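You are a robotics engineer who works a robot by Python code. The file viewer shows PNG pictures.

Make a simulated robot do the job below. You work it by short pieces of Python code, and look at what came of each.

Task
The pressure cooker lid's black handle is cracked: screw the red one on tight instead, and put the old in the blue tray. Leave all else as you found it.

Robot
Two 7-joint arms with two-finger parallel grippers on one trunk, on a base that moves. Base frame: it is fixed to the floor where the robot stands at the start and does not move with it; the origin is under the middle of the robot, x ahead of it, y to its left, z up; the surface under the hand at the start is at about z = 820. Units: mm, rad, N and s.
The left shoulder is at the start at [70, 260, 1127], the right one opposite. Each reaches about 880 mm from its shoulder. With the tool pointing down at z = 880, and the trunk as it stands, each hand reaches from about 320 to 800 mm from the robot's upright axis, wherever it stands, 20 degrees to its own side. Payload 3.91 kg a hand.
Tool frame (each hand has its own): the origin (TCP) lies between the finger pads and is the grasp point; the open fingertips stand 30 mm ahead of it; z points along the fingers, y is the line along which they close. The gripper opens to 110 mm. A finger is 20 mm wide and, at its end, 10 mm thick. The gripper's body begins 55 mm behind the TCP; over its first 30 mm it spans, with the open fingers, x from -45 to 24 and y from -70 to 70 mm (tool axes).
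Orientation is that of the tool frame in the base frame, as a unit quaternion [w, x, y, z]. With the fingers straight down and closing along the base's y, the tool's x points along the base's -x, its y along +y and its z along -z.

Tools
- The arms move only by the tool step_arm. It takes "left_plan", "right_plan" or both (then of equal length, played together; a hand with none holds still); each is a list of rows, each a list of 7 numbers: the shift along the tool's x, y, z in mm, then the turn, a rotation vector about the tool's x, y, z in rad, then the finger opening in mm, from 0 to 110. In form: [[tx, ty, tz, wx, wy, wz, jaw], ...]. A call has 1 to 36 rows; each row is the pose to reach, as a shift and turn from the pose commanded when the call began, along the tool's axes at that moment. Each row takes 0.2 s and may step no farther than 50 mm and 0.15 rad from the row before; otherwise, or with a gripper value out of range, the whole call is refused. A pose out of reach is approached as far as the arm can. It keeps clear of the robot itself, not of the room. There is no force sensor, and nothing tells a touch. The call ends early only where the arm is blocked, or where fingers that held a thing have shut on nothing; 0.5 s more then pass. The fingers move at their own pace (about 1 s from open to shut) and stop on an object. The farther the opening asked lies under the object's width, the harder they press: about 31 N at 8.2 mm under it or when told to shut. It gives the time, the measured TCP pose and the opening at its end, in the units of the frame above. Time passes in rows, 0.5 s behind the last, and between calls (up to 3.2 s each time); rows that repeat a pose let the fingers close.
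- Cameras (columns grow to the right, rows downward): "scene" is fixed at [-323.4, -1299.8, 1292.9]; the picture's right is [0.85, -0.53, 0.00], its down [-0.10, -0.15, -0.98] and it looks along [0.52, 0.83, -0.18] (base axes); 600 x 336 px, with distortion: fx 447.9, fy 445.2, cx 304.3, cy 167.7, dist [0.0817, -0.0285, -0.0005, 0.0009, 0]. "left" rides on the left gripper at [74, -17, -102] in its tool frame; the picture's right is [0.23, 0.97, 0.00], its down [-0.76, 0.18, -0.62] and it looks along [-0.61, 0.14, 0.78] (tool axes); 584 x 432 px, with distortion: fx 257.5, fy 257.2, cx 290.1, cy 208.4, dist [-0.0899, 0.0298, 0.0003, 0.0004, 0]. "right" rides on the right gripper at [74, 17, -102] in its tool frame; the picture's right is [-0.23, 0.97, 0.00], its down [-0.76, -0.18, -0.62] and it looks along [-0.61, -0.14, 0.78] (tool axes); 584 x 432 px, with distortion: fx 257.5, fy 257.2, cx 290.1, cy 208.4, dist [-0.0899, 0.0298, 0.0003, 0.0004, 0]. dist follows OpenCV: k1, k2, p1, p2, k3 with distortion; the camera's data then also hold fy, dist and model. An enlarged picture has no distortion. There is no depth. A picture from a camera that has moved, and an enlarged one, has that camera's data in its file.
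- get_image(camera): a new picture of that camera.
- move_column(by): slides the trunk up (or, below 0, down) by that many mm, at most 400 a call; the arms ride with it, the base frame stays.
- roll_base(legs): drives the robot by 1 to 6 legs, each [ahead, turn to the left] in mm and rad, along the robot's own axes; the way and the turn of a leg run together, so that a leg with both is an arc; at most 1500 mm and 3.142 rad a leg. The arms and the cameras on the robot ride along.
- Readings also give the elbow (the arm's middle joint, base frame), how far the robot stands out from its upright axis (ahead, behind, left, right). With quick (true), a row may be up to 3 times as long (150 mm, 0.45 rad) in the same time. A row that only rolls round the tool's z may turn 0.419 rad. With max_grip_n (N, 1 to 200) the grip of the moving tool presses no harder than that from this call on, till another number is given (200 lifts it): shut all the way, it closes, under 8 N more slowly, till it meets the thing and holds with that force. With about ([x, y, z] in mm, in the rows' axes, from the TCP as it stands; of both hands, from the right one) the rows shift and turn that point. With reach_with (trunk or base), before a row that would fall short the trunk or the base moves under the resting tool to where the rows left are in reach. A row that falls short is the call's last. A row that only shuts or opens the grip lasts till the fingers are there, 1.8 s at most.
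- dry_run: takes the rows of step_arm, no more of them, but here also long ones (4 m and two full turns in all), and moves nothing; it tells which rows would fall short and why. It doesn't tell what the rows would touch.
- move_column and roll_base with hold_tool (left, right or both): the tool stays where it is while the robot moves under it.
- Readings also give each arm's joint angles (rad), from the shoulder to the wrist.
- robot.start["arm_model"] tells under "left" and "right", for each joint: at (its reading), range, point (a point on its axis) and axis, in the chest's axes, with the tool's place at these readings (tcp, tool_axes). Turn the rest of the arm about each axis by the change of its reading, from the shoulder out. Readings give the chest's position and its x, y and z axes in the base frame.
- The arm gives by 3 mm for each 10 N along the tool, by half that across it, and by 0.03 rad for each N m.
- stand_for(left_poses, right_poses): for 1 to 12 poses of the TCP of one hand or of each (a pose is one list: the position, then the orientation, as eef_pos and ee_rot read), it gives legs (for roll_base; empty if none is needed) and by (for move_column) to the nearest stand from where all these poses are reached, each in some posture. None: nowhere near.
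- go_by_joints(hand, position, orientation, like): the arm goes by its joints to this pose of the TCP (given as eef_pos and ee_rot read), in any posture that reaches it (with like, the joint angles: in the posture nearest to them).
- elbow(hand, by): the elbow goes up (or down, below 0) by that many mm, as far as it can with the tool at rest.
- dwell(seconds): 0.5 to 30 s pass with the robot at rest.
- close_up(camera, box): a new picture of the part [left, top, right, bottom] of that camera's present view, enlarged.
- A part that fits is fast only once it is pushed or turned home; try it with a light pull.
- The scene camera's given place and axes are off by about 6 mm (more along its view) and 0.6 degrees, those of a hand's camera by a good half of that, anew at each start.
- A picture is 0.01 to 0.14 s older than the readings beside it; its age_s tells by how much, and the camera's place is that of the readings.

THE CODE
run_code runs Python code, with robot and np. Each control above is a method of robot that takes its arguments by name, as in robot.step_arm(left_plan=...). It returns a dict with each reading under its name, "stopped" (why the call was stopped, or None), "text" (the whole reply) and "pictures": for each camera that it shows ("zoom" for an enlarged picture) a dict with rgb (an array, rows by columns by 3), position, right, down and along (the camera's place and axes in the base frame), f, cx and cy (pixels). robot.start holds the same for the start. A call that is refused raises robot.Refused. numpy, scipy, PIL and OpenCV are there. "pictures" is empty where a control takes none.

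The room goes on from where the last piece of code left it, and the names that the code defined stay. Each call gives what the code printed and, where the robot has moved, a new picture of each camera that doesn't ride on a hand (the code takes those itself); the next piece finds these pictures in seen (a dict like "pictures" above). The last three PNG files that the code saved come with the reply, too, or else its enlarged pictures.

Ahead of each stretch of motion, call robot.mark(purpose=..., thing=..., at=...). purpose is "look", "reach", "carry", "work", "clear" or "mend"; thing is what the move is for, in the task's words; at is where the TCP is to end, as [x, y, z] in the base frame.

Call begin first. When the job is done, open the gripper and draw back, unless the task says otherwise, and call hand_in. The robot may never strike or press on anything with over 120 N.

Request:
begin()

```text
The code runs in /workdir/runs/start0.
time: 0.0
left_eef_pos: [587.4, 140.8, 1100.6]
left_ee_rot: [0.0, 0.0, 1.0, 0.0]
left_width: 110.0
left_joint angles: [2.225, 0.119, -2.066, 1.211, -1.459, 0.742, 2.538]
left_elbow: [378.1, 280.5, 1346.2]
right_eef_pos: [452.0, -268.4, 1035.6]
right_ee_rot: [0.0, 0.0, 1.0, 0.0]
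right_width: 109.9
right_joint angles: [2.192, 0.686, -1.843, 2.077, -1.459, 0.48, 2.923]
right_elbow: [326.3, -478.8, 1302.6]
trunk travel left (down, up): [-637.0, 303.0]
robot x, y, heading: [1.3, 1.1, 0.003]
stands out: [641.0, 284.0, 359.0, 550.0]
chest position: [-0.6, 0.9, 1127.0]
chest axes: [[1.0, 0.0, -0.0002], [0.0, 1.0, 0.0001], [0.0002, -0.0001, 1.0]]
at 0 s; pictures: scene
```

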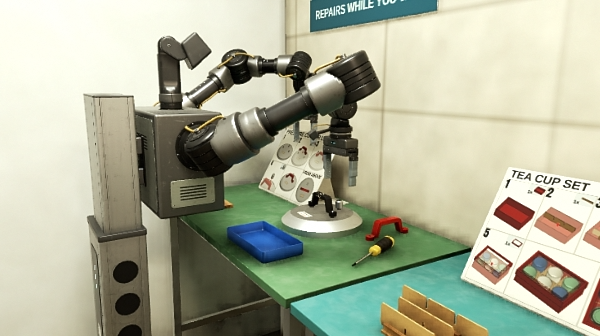

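```python
from PIL import Image
import cv2, json
print(robot.start.keys())
print(robot.start.get('arm_model'))
def save(p, name):
    Image.fromarray(p['rgb']).save(name)
L0=robot.get_image(camera='left')['pictures']['left']
R0=robot.get_image(camera='right')['pictures']['right']
save(L0,'L0.png'); save(R0,'R0.png')
z=robot.close_up(camera='scene', box=[215,110,425,280])['pictures']['zoom']
save(z,'Z0.png')
for p in (L0,R0,z):
    print({k:v for k,v in p.items() if k!='rgb'}, p['rgb'].shape)
```

```text
dict_keys(['stopped', 'text', 'time', 'left_eef_pos', 'left_ee_rot', 'left_width', 'left_joint angles', 'left_elbow', 'right_eef_pos', 'right_ee_rot', 'right_width', 'right_joint angles', 'right_elbow', 'trunk travel left (down, up)', 'robot x, y, heading', 'stands out', 'chest position', 'chest axes', 'pictures', 'arm_model'])
{'left': {'at': [2.22477, 0.11816, -2.06647, 1.21108, -1.45997, 0.74246, 2.53841], 'range': [[-1.15192, 2.96706], [-0.40143, 2.56563], [-2.56563, 2.56563], [0.03491, 2.51327], [-1.46608, 1.46608], [-2.00713, 2.00713], [-3.00197, 3.00197]], 'point': [[69.8, 187.9, 0.1], [69.8, 260.3, 0.1], [159.2, 273.7, 68.7], [379.5, 277.8, 219.0], [543.4, 110.7, 221.1], [586.6, 140.4, 164.0], [586.6, 140.4, 109.0]], 'axis': [[0.0, -1.0, 0.0001], [-0.6085, 0.0001, 0.7935], [-0.788, -0.118, -0.6043], [0.4908, 0.4722, -0.7322], [-0.6067, -0.418, -0.6762], [-0.5672, 0.8236, -0.0002], [-0.0001, 0.0001, 1.0]], 'slides': [False, False, False, False, False, False, False], 'tcp': [586.6, 140.4, -26.0], 'tool_axes': [[-1.0, 0.0001, -0.0001], [0.0001, 1.0, -0.0001], [0.0001, -0.0001, -1.0]]}, 'right': {'at': [2.19283, 0.68574, -1.84237, 2.07677, -1.45997, 0.47944, 2.92308], 'range': [[-1.15192, 2.96706], [-0.40143, 2.56563], [-2.56563, 2.56563], [0.03491, 2.51327], [-1.46608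, 1.46608], [-2.00713, 2.00713], [-3.00197, 3.00197]], 'point': [[69.8, -187.7, 0.1], [69.8, -260.0, 0.1], [141.2, -331.9, 51.3], [328.0, -476.5, 175.1], [416.5, -259.9, 166.6], [451.4, -267.7, 97.8], [451.4, -267.7, 42.8]], 'axis': [[0.0, -1.0, 0.0001], [0.5829, -0.0001, -0.8126], [0.6289, -0.6332, 0.4512], [-0.4235, 0.2076, 0.8818], [0.8661, -0.1926, 0.4613], [0.2171, 0.9761, -0.0001], [0.0, -0.0001, -1.0]], 'slides': [False, False, False, False, False, False, False], 'tcp': [451.4, -267.7, -92.2], 'tool_axes': [[-1.0, 0.0003, 0.0], [0.0003, 1.0, -0.0001], [0.0, -0.0001, -1.0]]}}
{'position': array([ 513.7,  122.6, 1202.7]), 'right': array([-2.264e-01,  9.741e-01, -6.000e-04]), 'down': array([0.7609, 0.1773, 0.6242]), 'along': array([ 0.6081,  0.1409, -0.7813]), 'f': 257.5, 'cx': 290.1, 'cy': 208.4, 'fy': 257.2, 'dist': array([-0.0899,  0.0298,  0.0003,  0.0004,  0.    ]), 'model': 'radial', 'age_s': 0.095} (432, 584, 3)
{'position': array([ 379.2, -250. , 1138.4]), 'right': array([ 2.253e-01,  9.743e-01, -4.000e-04]), 'down': array([ 0.7611, -0.1758,  0.6244]), 'along': array([ 0.6082, -0.141 , -0.7811]), 'f': 257.5, 'cx': 290.1, 'cy': 208.4, 'fy': 257.2, 'dist': array([-0.0899,  0.0298,  0.0003,  0.0004,  0.    ]), 'model': 'radial', 'age_s': 0.089} (432, 584, 3)
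{'position': array([ -323.4, -1299.8,  1292.9]), 'right': array([ 0.8472, -0.5312,  0.    ]), 'down': array([-0.0958, -0.1527, -0.9836]), 'along': array([ 0.5225,  0.8334, -0.1803]), 'f': 872.6, 'cx': 269.8, 'cy': 112.8, 'age_s': 0.078} (332, 600, 3)
at 0 s; pictures: L0.png, R0.png, Z0.png
```

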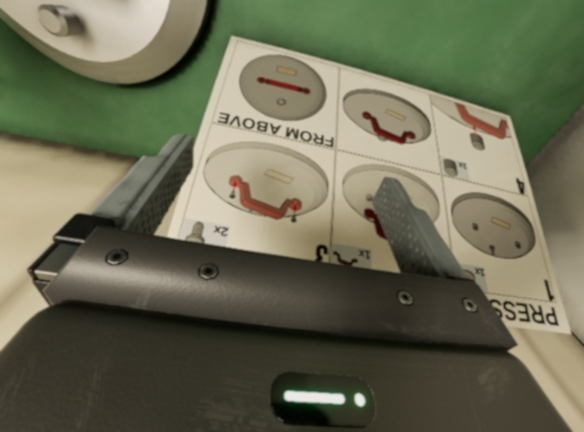

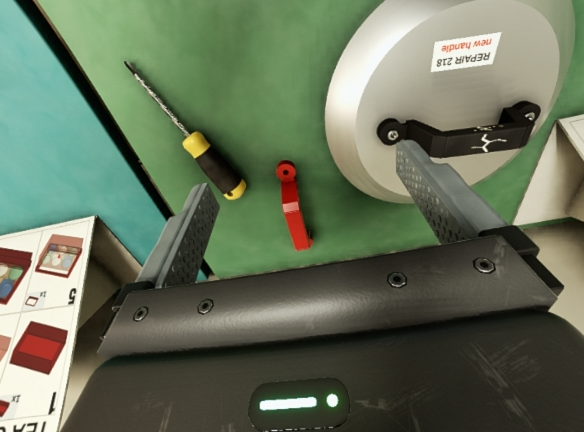

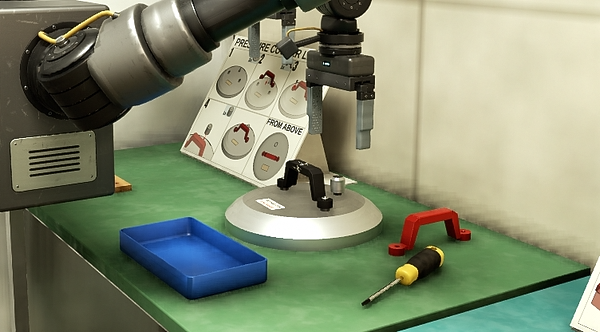

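```python
def zoom(cam, box, name=None):
    z=robot.close_up(camera=cam, box=box)['pictures']['zoom']
    if name: save(z,name)
    return z
za=zoom('left',[180,20,560,300])
Image.fromarray(za['rgb'][::-1,::-1]).resize((1168,864),Image.LANCZOS).save('a.png')
zb=zoom('right',[360,60,560,200],'b.png')
zc=zoom('scene',[255,120,355,205],'c.png')
for p in (za,zb,zc):
    print({k:v for k,v in p.items() if k!='rgb'}, p['rgb'].shape)
```

```text
{'position': array([ 513.7,  122.6, 1202.7]), 'right': array([-2.264e-01,  9.741e-01, -6.000e-04]), 'down': array([0.7609, 0.1773, 0.6242]), 'along': array([ 0.6081,  0.1409, -0.7813]), 'f': 370.9, 'cx': 167.6, 'cy': 292.6, 'age_s': 0.095} (436, 584, 3)
{'position': array([ 379.2, -250. , 1138.4]), 'right': array([ 2.253e-01,  9.743e-01, -4.000e-04]), 'down': array([ 0.7611, -0.1758,  0.6244]), 'along': array([ 0.6082, -0.141 , -0.7811]), 'f': 687.8, 'cx': -188.1, 'cy': 442.2, 'age_s': 0.089} (436, 584, 3)
{'position': array([ -323.4, -1299.8,  1292.9]), 'right': array([ 0.8472, -0.5312,  0.    ]), 'down': array([-0.0958, -0.1527, -0.9836]), 'along': array([ 0.5225,  0.8334, -0.1803]), 'f': 1740.3, 'cx': 297.2, 'cy': 186.1, 'age_s': 0.078} (332, 600, 3)
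at 0 s; pictures: a.png, b.png, c.png
```

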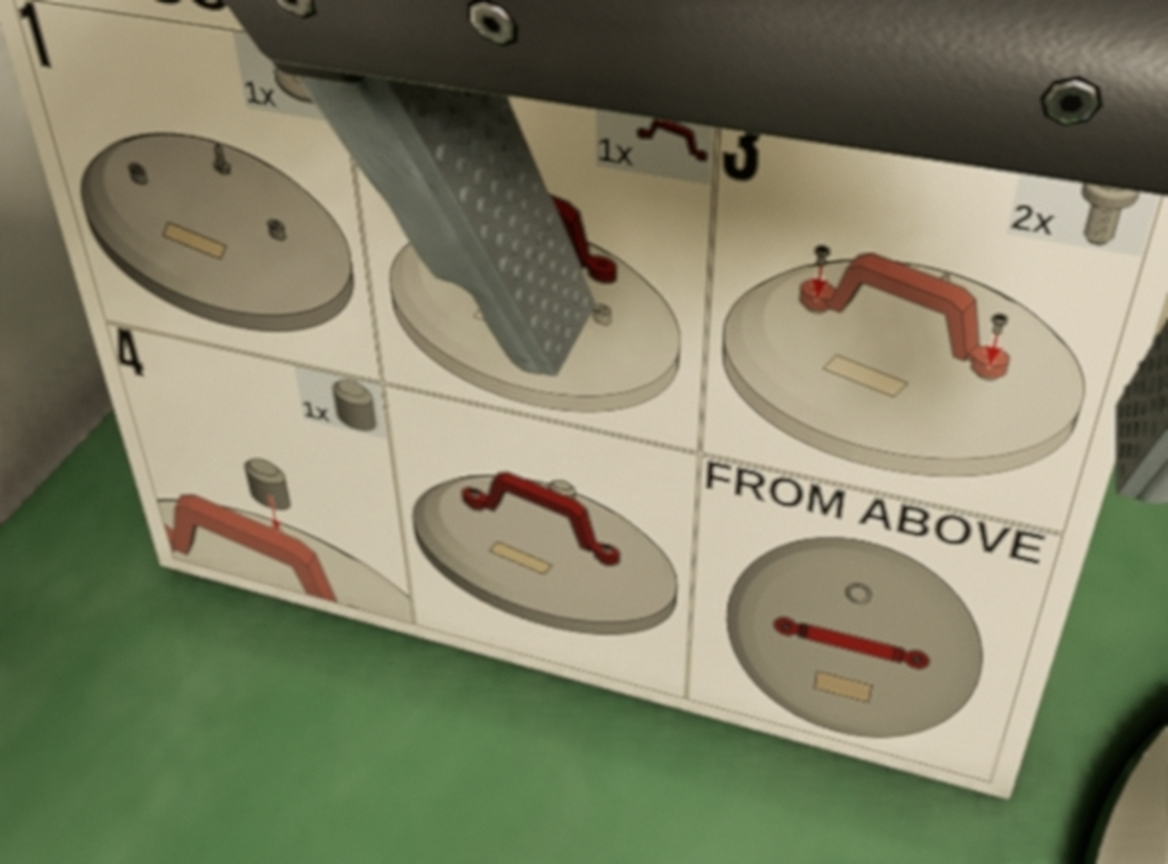

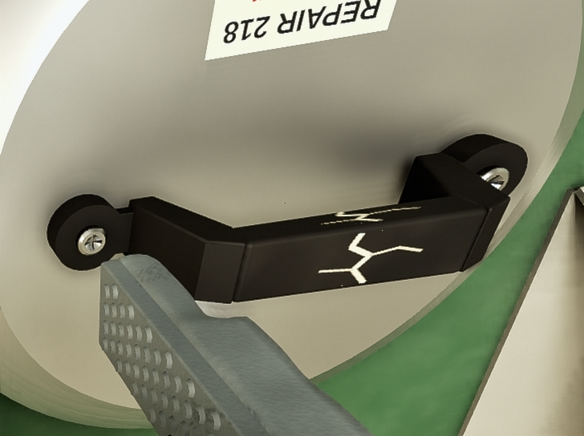

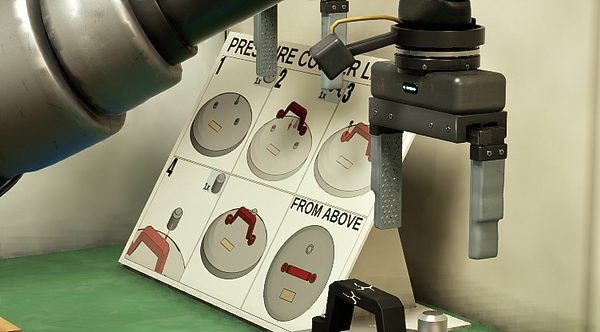

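```python
def up(p,name,s=2):
    im=Image.fromarray(p['rgb']); im.resize((im.width*s,im.height*s),Image.LANCZOS).save(name)
z1=zoom('right',[360,105,440,165]); up(z1,'a.png')
z2=zoom('right',[105,45,265,210]); up(z2,'b.png')
z3=zoom('scene',[278,180,368,240]); up(z3,'c.png')
for p in (z1,z2,z3):
    print({k:v for k,v in p.items() if k!='rgb'}, p['rgb'].shape)
```

```text
{'position': array([ 379.2, -250. , 1138.4]), 'right': array([ 2.253e-01,  9.743e-01, -4.000e-04]), 'down': array([ 0.7611, -0.1758,  0.6244]), 'along': array([ 0.6082, -0.141 , -0.7811]), 'f': 1755.7, 'cx': -480.5, 'cy': 735.3, 'age_s': 0.089} (436, 584, 3)
{'position': array([ 379.2, -250. , 1138.4]), 'right': array([ 2.253e-01,  9.743e-01, -4.000e-04]), 'down': array([ 0.7611, -0.1758,  0.6244]), 'along': array([ 0.6082, -0.141 , -0.7811]), 'f': 637.7, 'cx': 567.7, 'cy': 432.4, 'age_s': 0.089} (436, 584, 3)
{'position': array([ -323.4, -1299.8,  1292.9]), 'right': array([ 0.8472, -0.5312,  0.    ]), 'down': array([-0.0958, -0.1527, -0.9836]), 'along': array([ 0.5225,  0.8334, -0.1803]), 'f': 2468.0, 'cx': 197.3, 'cy': -68.4, 'age_s': 0.078} (332, 600, 3)
at 0 s; pictures: a.png, b.png, c.png
```

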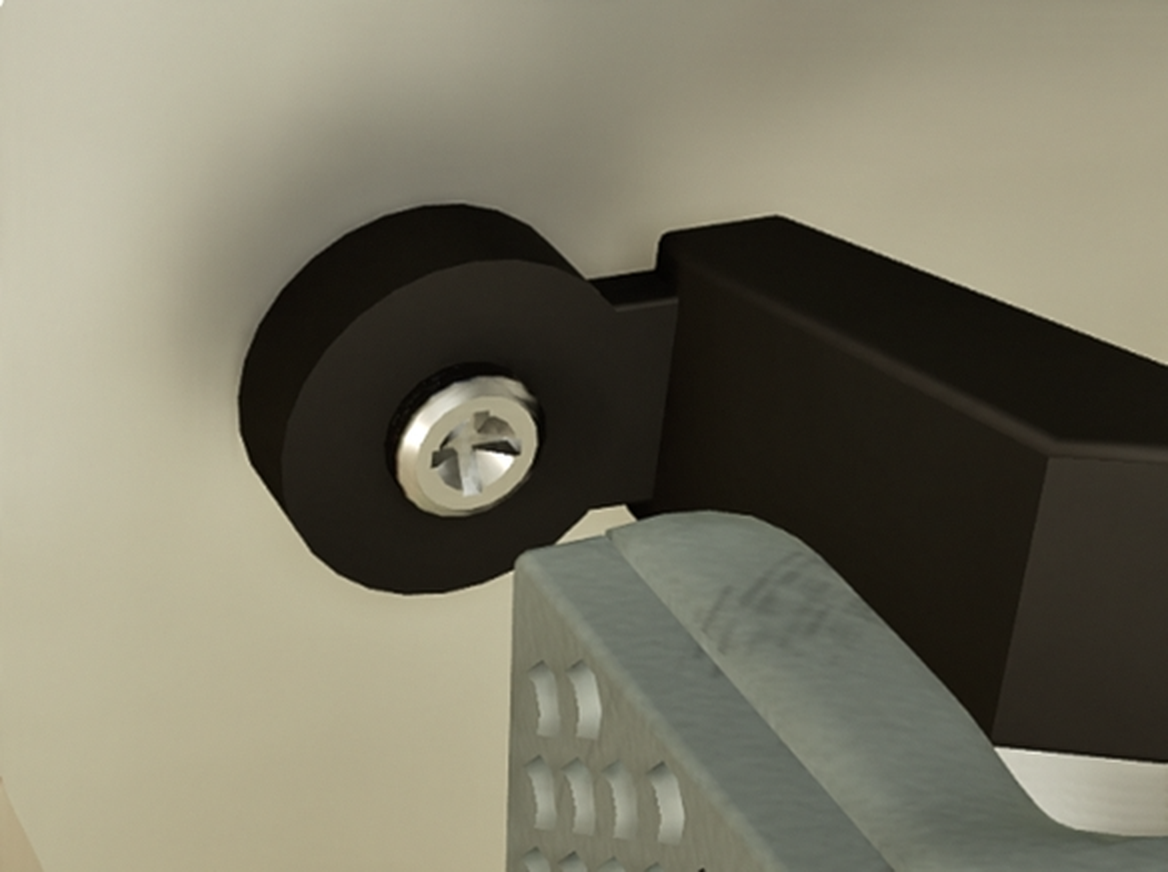

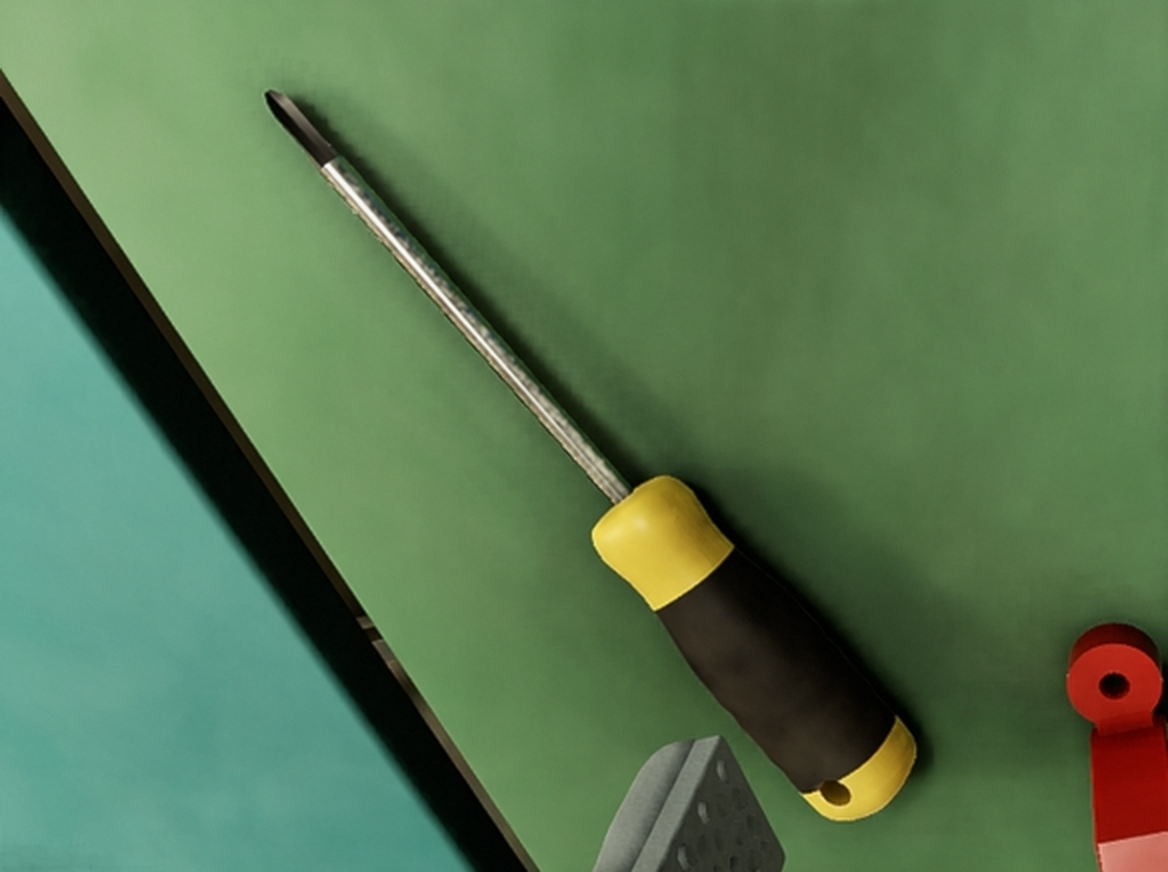

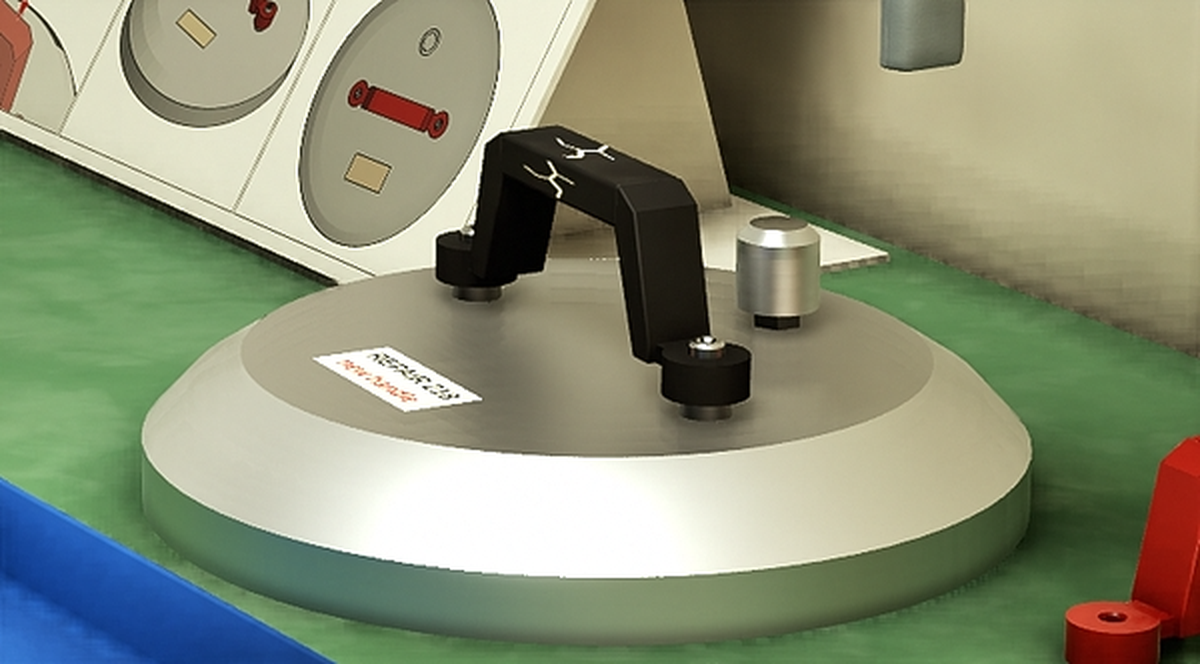

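```python
z4=zoom('right',[110,50,170,95]); up(z4,'a.png')
z5=zoom('right',[235,150,355,260]); up(z5,'b.png')
z6=zoom('scene',[335,210,425,275]); up(z6,'c.png')
for p in (z4,z5,z6):
    print({k:v for k,v in p.items() if k!='rgb'}, p['rgb'].shape)
```

```text
{'position': array([ 379.2, -250. , 1138.4]), 'right': array([ 2.253e-01,  9.743e-01, -4.000e-04]), 'down': array([ 0.7611, -0.1758,  0.6244]), 'along': array([ 0.6082, -0.141 , -0.7811]), 'f': 2190.1, 'cx': 1636.9, 'cy': 1436.7, 'age_s': 0.089} (436, 584, 3)
{'position': array([ 379.2, -250. , 1138.4]), 'right': array([ 2.253e-01,  9.743e-01, -4.000e-04]), 'down': array([ 0.7611, -0.1758,  0.6244]), 'along': array([ 0.6082, -0.141 , -0.7811]), 'f': 1010.3, 'cx': 272.4, 'cy': 231.8, 'age_s': 0.089} (436, 584, 3)
{'position': array([ -323.4, -1299.8,  1292.9]), 'right': array([ 0.8472, -0.5312,  0.    ]), 'down': array([-0.0958, -0.1527, -0.9836]), 'along': array([ 0.5225,  0.8334, -0.1803]), 'f': 2282.7, 'cx': -83.3, 'cy': -215.7, 'age_s': 0.078} (332, 600, 3)
at 0 s; pictures: a.png, b.png, c.png
```

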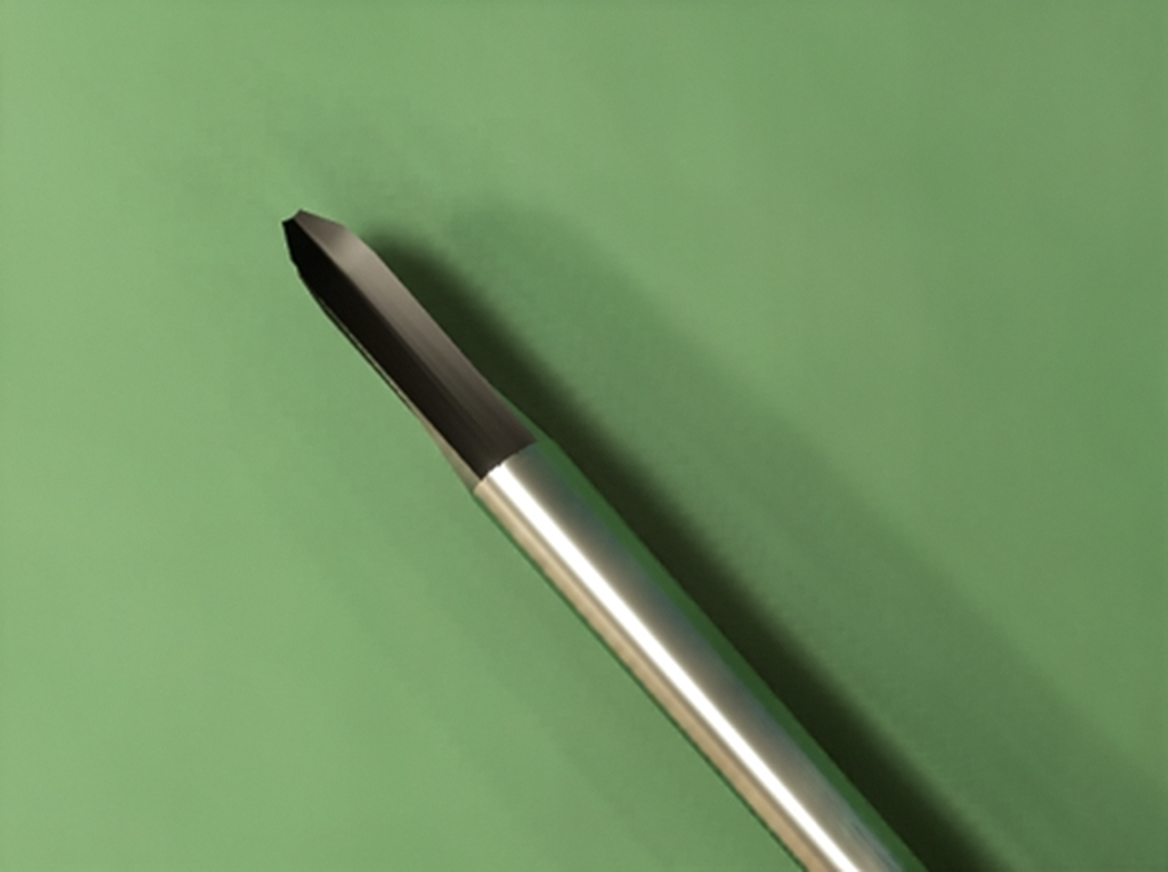

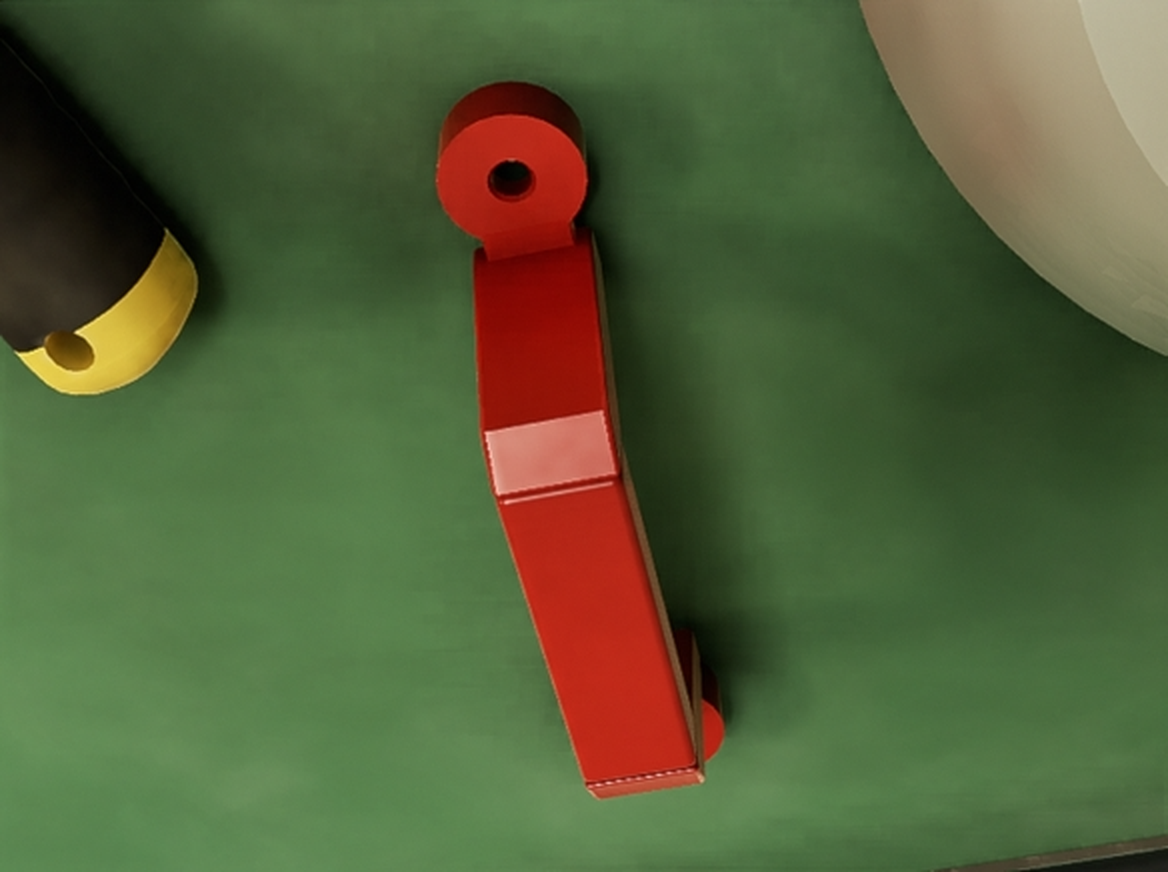

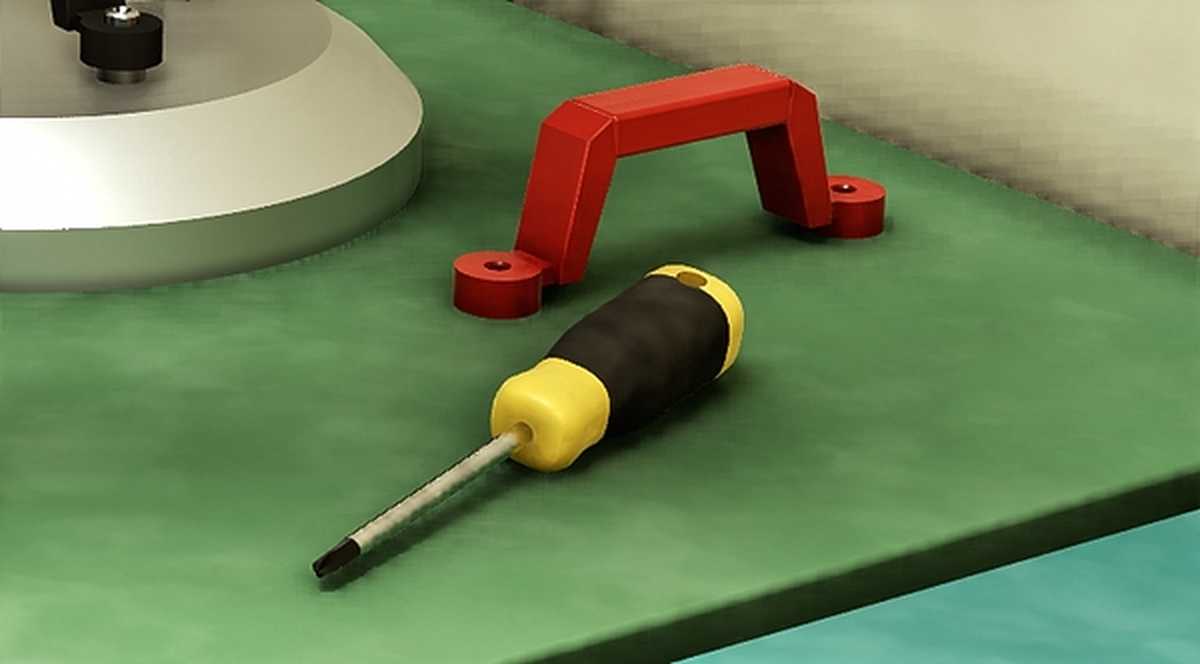

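```python
from scipy.spatial.transform import Rotation as Rot
from scipy.optimize import least_squares
np.set_printoptions(precision=2, suppress=True, linewidth=160)
def ray(p,u,v,s=1):
    u=(u+0.5)/s-0.5; v=(v+0.5)/s-0.5
    if 'dist' in p:
        K=np.array([[p['f'],0,p['cx']],[0,p['fy'],p['cy']],[0,0,1.]])
        x,y=cv2.undistortPoints(np.array([[[u,v]]],float),K,np.array(p['dist']))[0,0]
    else:
        x=(u-p['cx'])/p['f']; y=(v-p['cy'])/p['f']
    d=x*np.array(p['right'])+y*np.array(p['down'])+np.array(p['along'])
    return np.array(p['position'],float), d/np.linalg.norm(d)
def onz(r,z):
    o,d=r; return o+d*(z-o[2])/d[2]
def tri(*rs):
    A=np.zeros((3,3));b=np.zeros(3)
    for o,d in rs:
        M=np.eye(3)-np.outer(d,d);A+=M;b+=M@o
    X=np.linalg.solve(A,b)
    return X,[round(float(np.linalg.norm(np.cross(X-o,d))),2) for o,d in rs]
print('screw A', tri(ray(z1,474,452,2),ray(z3,707,340,2)))
print('screw B', tri(ray(zb,495,181),ray(z3,476,228,2)))
print('red hole1', tri(ray(z5,512,180,2),ray(z6,498,265,2)))
print('sd tip', tri(ray(z4,292,215,2),ray(z6,315,571,2)))
print('sd shaft root', tri(ray(z2,626,500,2),ray(z6,523,433,2)))
print('sd hole', tri(ray(z2,835,793,2),ray(z6,691,279,2)))
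print('sd tip black', tri(ray(z4,505,465,2),ray(z6,354,545,2)))
print('label', tri(ray(zb,205,60),ray(z3,482,399,2)), tri(ray(zb,389,29),ray(z3,387,347,2)))
print('valve', tri(ray(L0,55,23),ray(z3,778,224,2)))
z7=zoom('scene',[320,198,345,216]); up(z7,'a.png')
z8=zoom('scene',[220,210,310,270]); up(z8,'b.png')
z9=zoom('right',[310,0,584,215]); up(z9,'c.png')
for p in (z7,z8,z9):
    print({k:v for k,v in p.items() if k in('f','cx','cy')}, p['rgb'].shape)
```

```text
screw A (array([ 495.65, -171.35,  897.58]), [3.68, 3.68])
screw B (array([502.9 , -38.02, 899.67]), [4.39, 4.39])
red hole1 (array([ 546.48, -293.8 ,  840.54]), [3.13, 3.13])
sd tip (array([ 372.81, -431.45,  830.63]), [5.48, 5.48])
sd shaft root (array([ 469.24, -397.56,  837.53]), [4.42, 4.42])
sd hole (array([ 551.34, -371.73,  858.58]), [3.07, 3.07])
sd tip black (array([ 388.23, -426.57,  832.47]), [4.61, 4.61])
label (array([ 448.16, -127.22,  875.06]), [5.23, 5.23]) (array([452.16, -68.51, 875.4 ]), [5.59, 5.59])
valve (array([ 569.72, -100.47,  905.98]), [0.57, 0.57])
{'f': 7014.8, 'cx': -141.2, 'cy': -453.3} (332, 600, 3)
{'f': 2474.7, 'cx': 516.3, 'cy': -234.8} (332, 600, 3)
{'f': 488.4, 'cx': -25.4, 'cy': 423.1} (436, 584, 3)
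at 0 s; pictures: a.png, b.png, c.png
```

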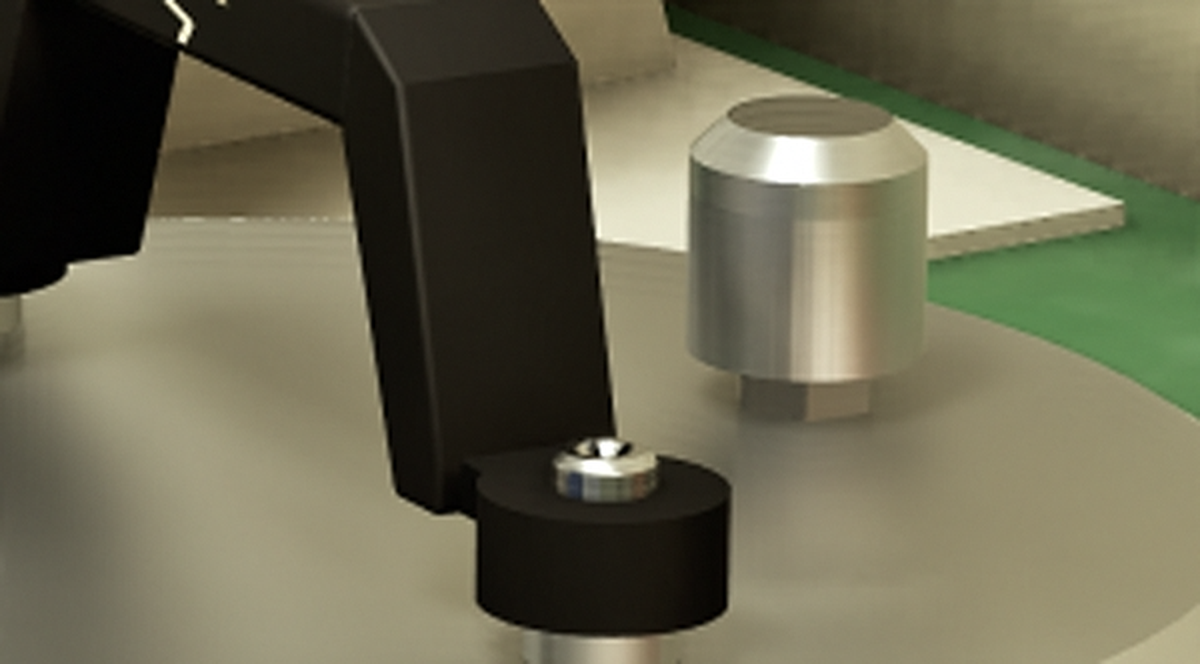

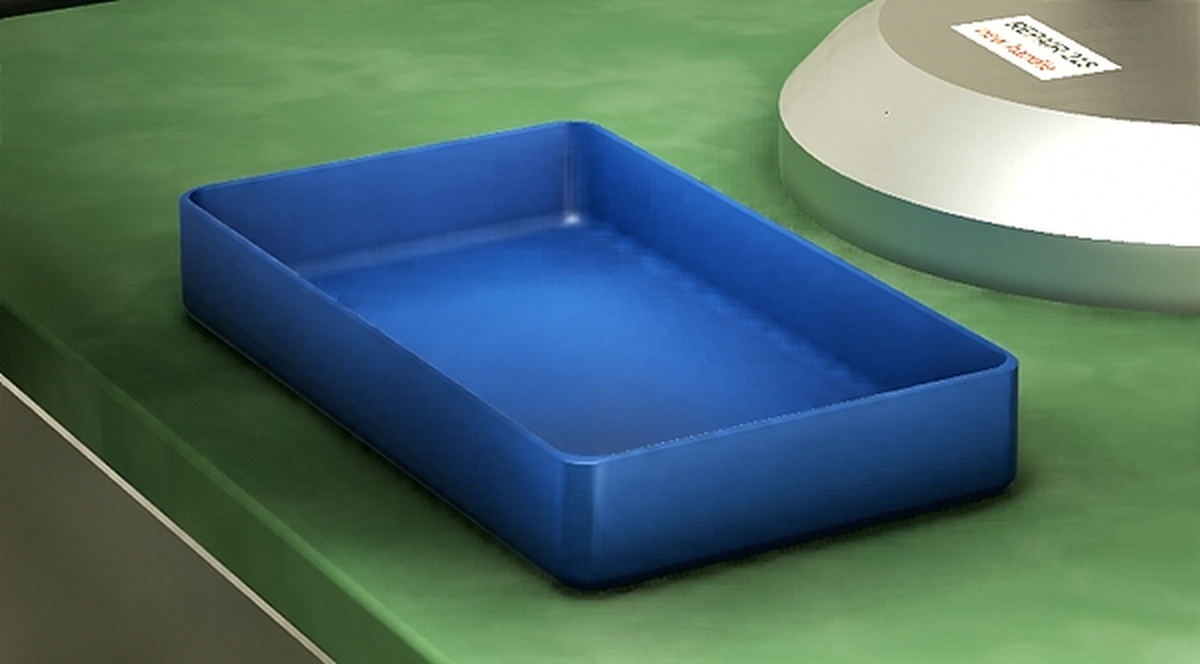

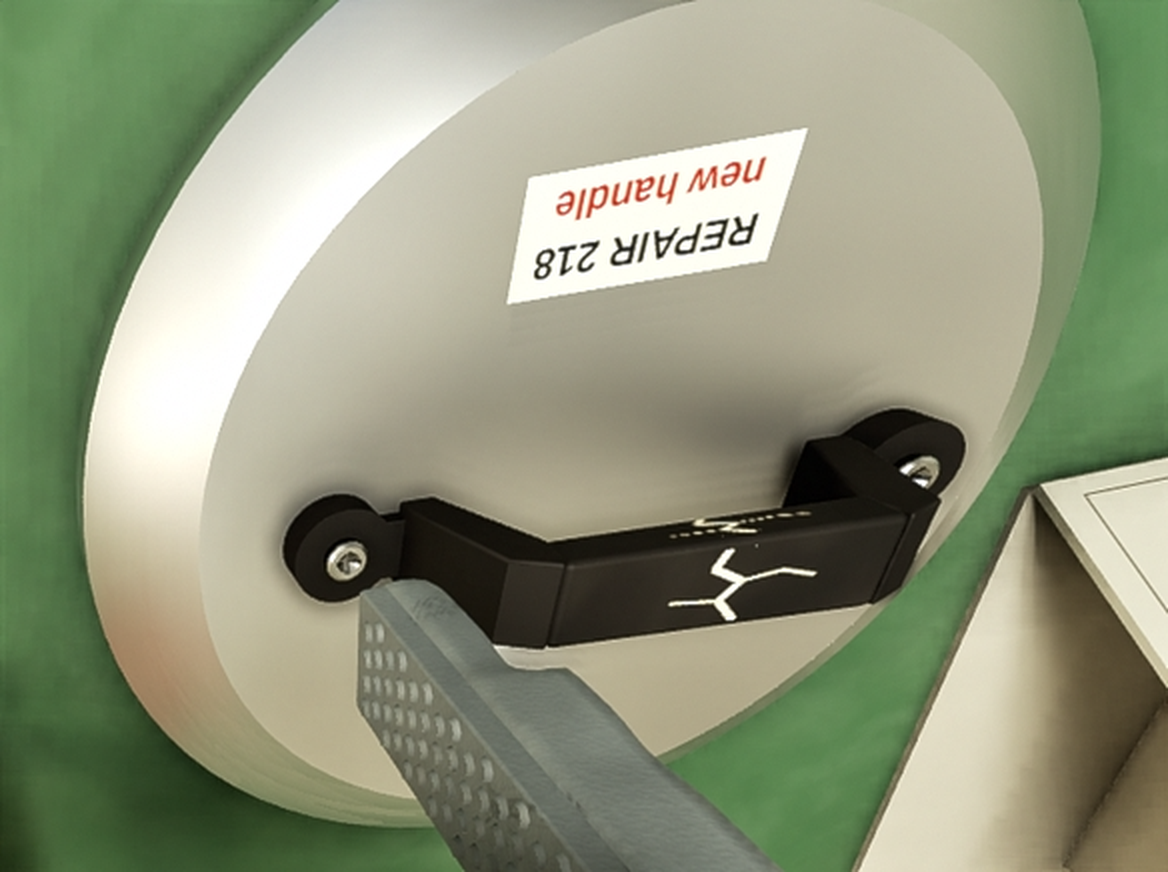

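```python
def upf(p,name,s=2):
    im=Image.fromarray(p['rgb'][::-1,::-1]); im.resize((im.width*s,im.height*s),Image.LANCZOS).save(name)
c1=zoom('left',[440,180,545,290]); upf(c1,'a.png')
c2=zoom('left',[175,135,335,255]); upf(c2,'b.png')
c3=zoom('scene',[280,124,328,160]); up(c3,'c.png')
```

```text
at 0 s; pictures: a.png, b.png, c.png
```

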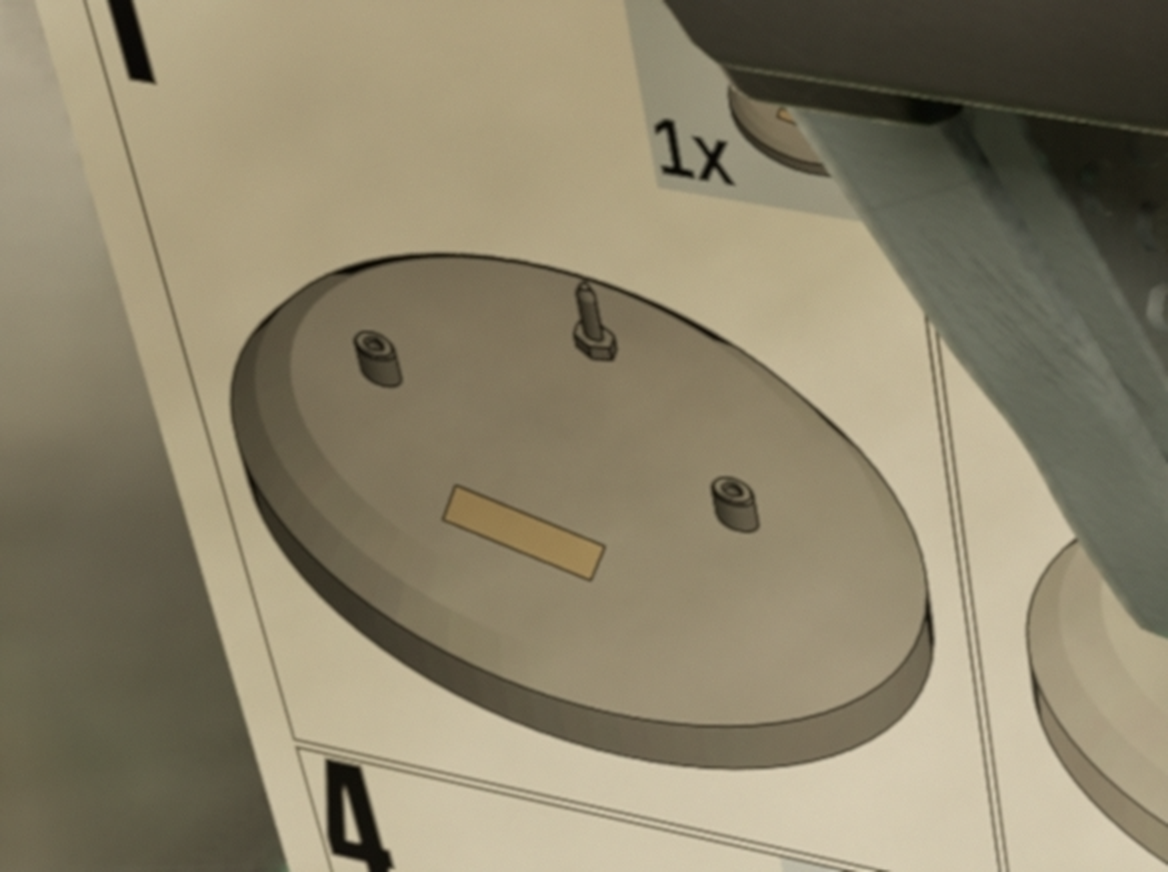

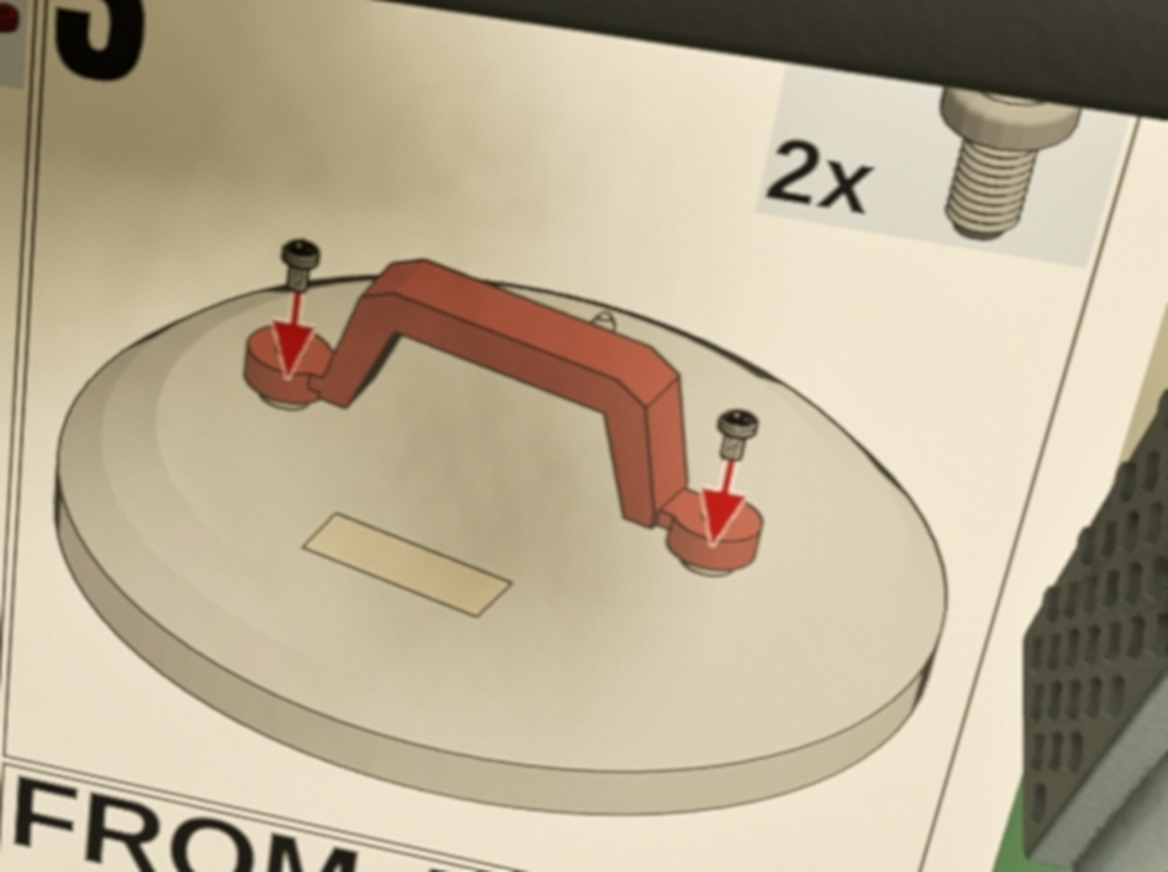

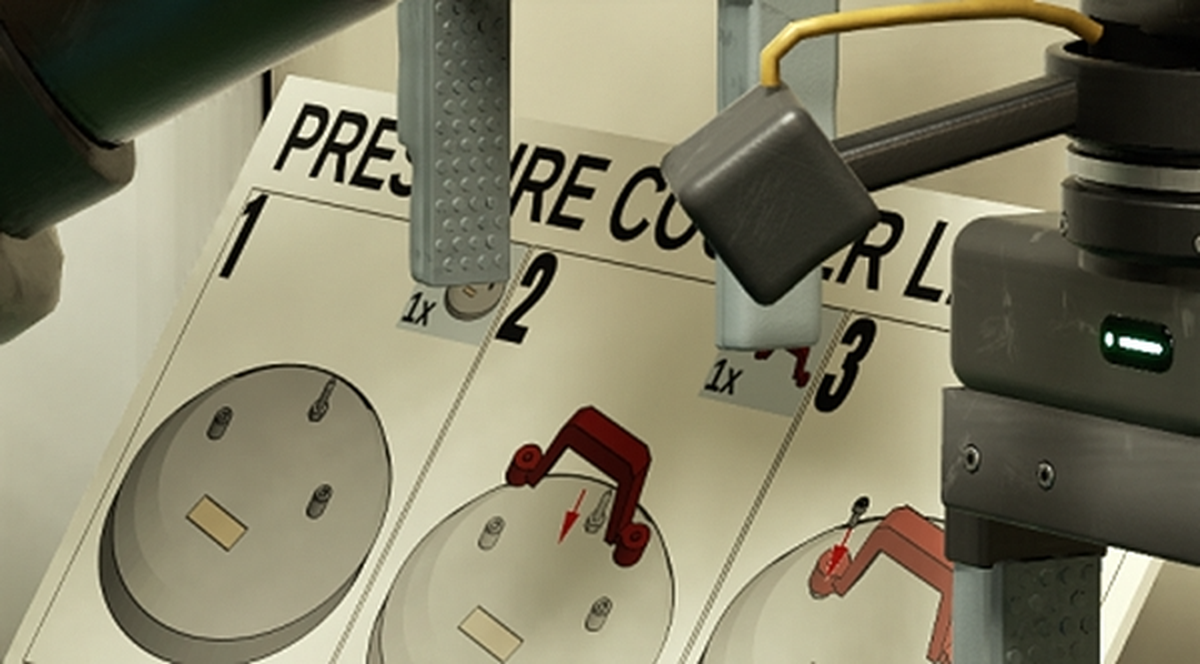

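```python
f1=zoom('right',[150,170,260,290]); up(f1,'a.png')
f2=zoom('right',[380,130,520,250]); up(f2,'b.png')
f3=zoom('scene',[305,135,375,192]); up(f3,'c.png')
for p in (f1,f2,f3):
    print({k:v for k,v in p.items() if k in('f','cx','cy')}, p['rgb'].shape)
print(robot.start['text'])
print(robot.start['right_ee_rot'], robot.start['right_eef_pos'])
print([m for m in dir(robot) if not m.startswith('_')])
```

```text
{'f': 906.1, 'cx': 600.0, 'cy': 139.2} (436, 584, 3)
{'f': 880.3, 'cx': -281.2, 'cy': 285.5} (436, 584, 3)
{'f': 2594.4, 'cx': 93.6, 'cy': 190.2} (332, 600, 3)
time: 0.0
left_eef_pos: [587.4, 140.8, 1100.6]
left_ee_rot: [0.0, 0.0, 1.0, 0.0]
left_width: 110.0
left_joint angles: [2.225, 0.119, -2.066, 1.211, -1.459, 0.742, 2.538]
left_elbow: [378.1, 280.5, 1346.2]
right_eef_pos: [452.0, -268.4, 1035.6]
right_ee_rot: [0.0, 0.0, 1.0, 0.0]
right_width: 109.9
right_joint angles: [2.192, 0.686, -1.843, 2.077, -1.459, 0.48, 2.923]
right_elbow: [326.3, -478.8, 1302.6]
trunk travel left (down, up): [-637.0, 303.0]
robot x, y, heading: [1.3, 1.1, 0.003]
stands out: [641.0, 284.0, 359.0, 550.0]
chest position: [-0.6, 0.9, 1127.0]
chest axes: [[1.0, 0.0, -0.0002], [0.0, 1.0, 0.0001], [0.0002, -0.0001, 1.0]]
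[0.0, 0.0, 1.0, 0.0] [452.0, -268.4, 1035.6]
['Refused', 'start']
at 0 s; pictures: a.png, b.png, c.png
```

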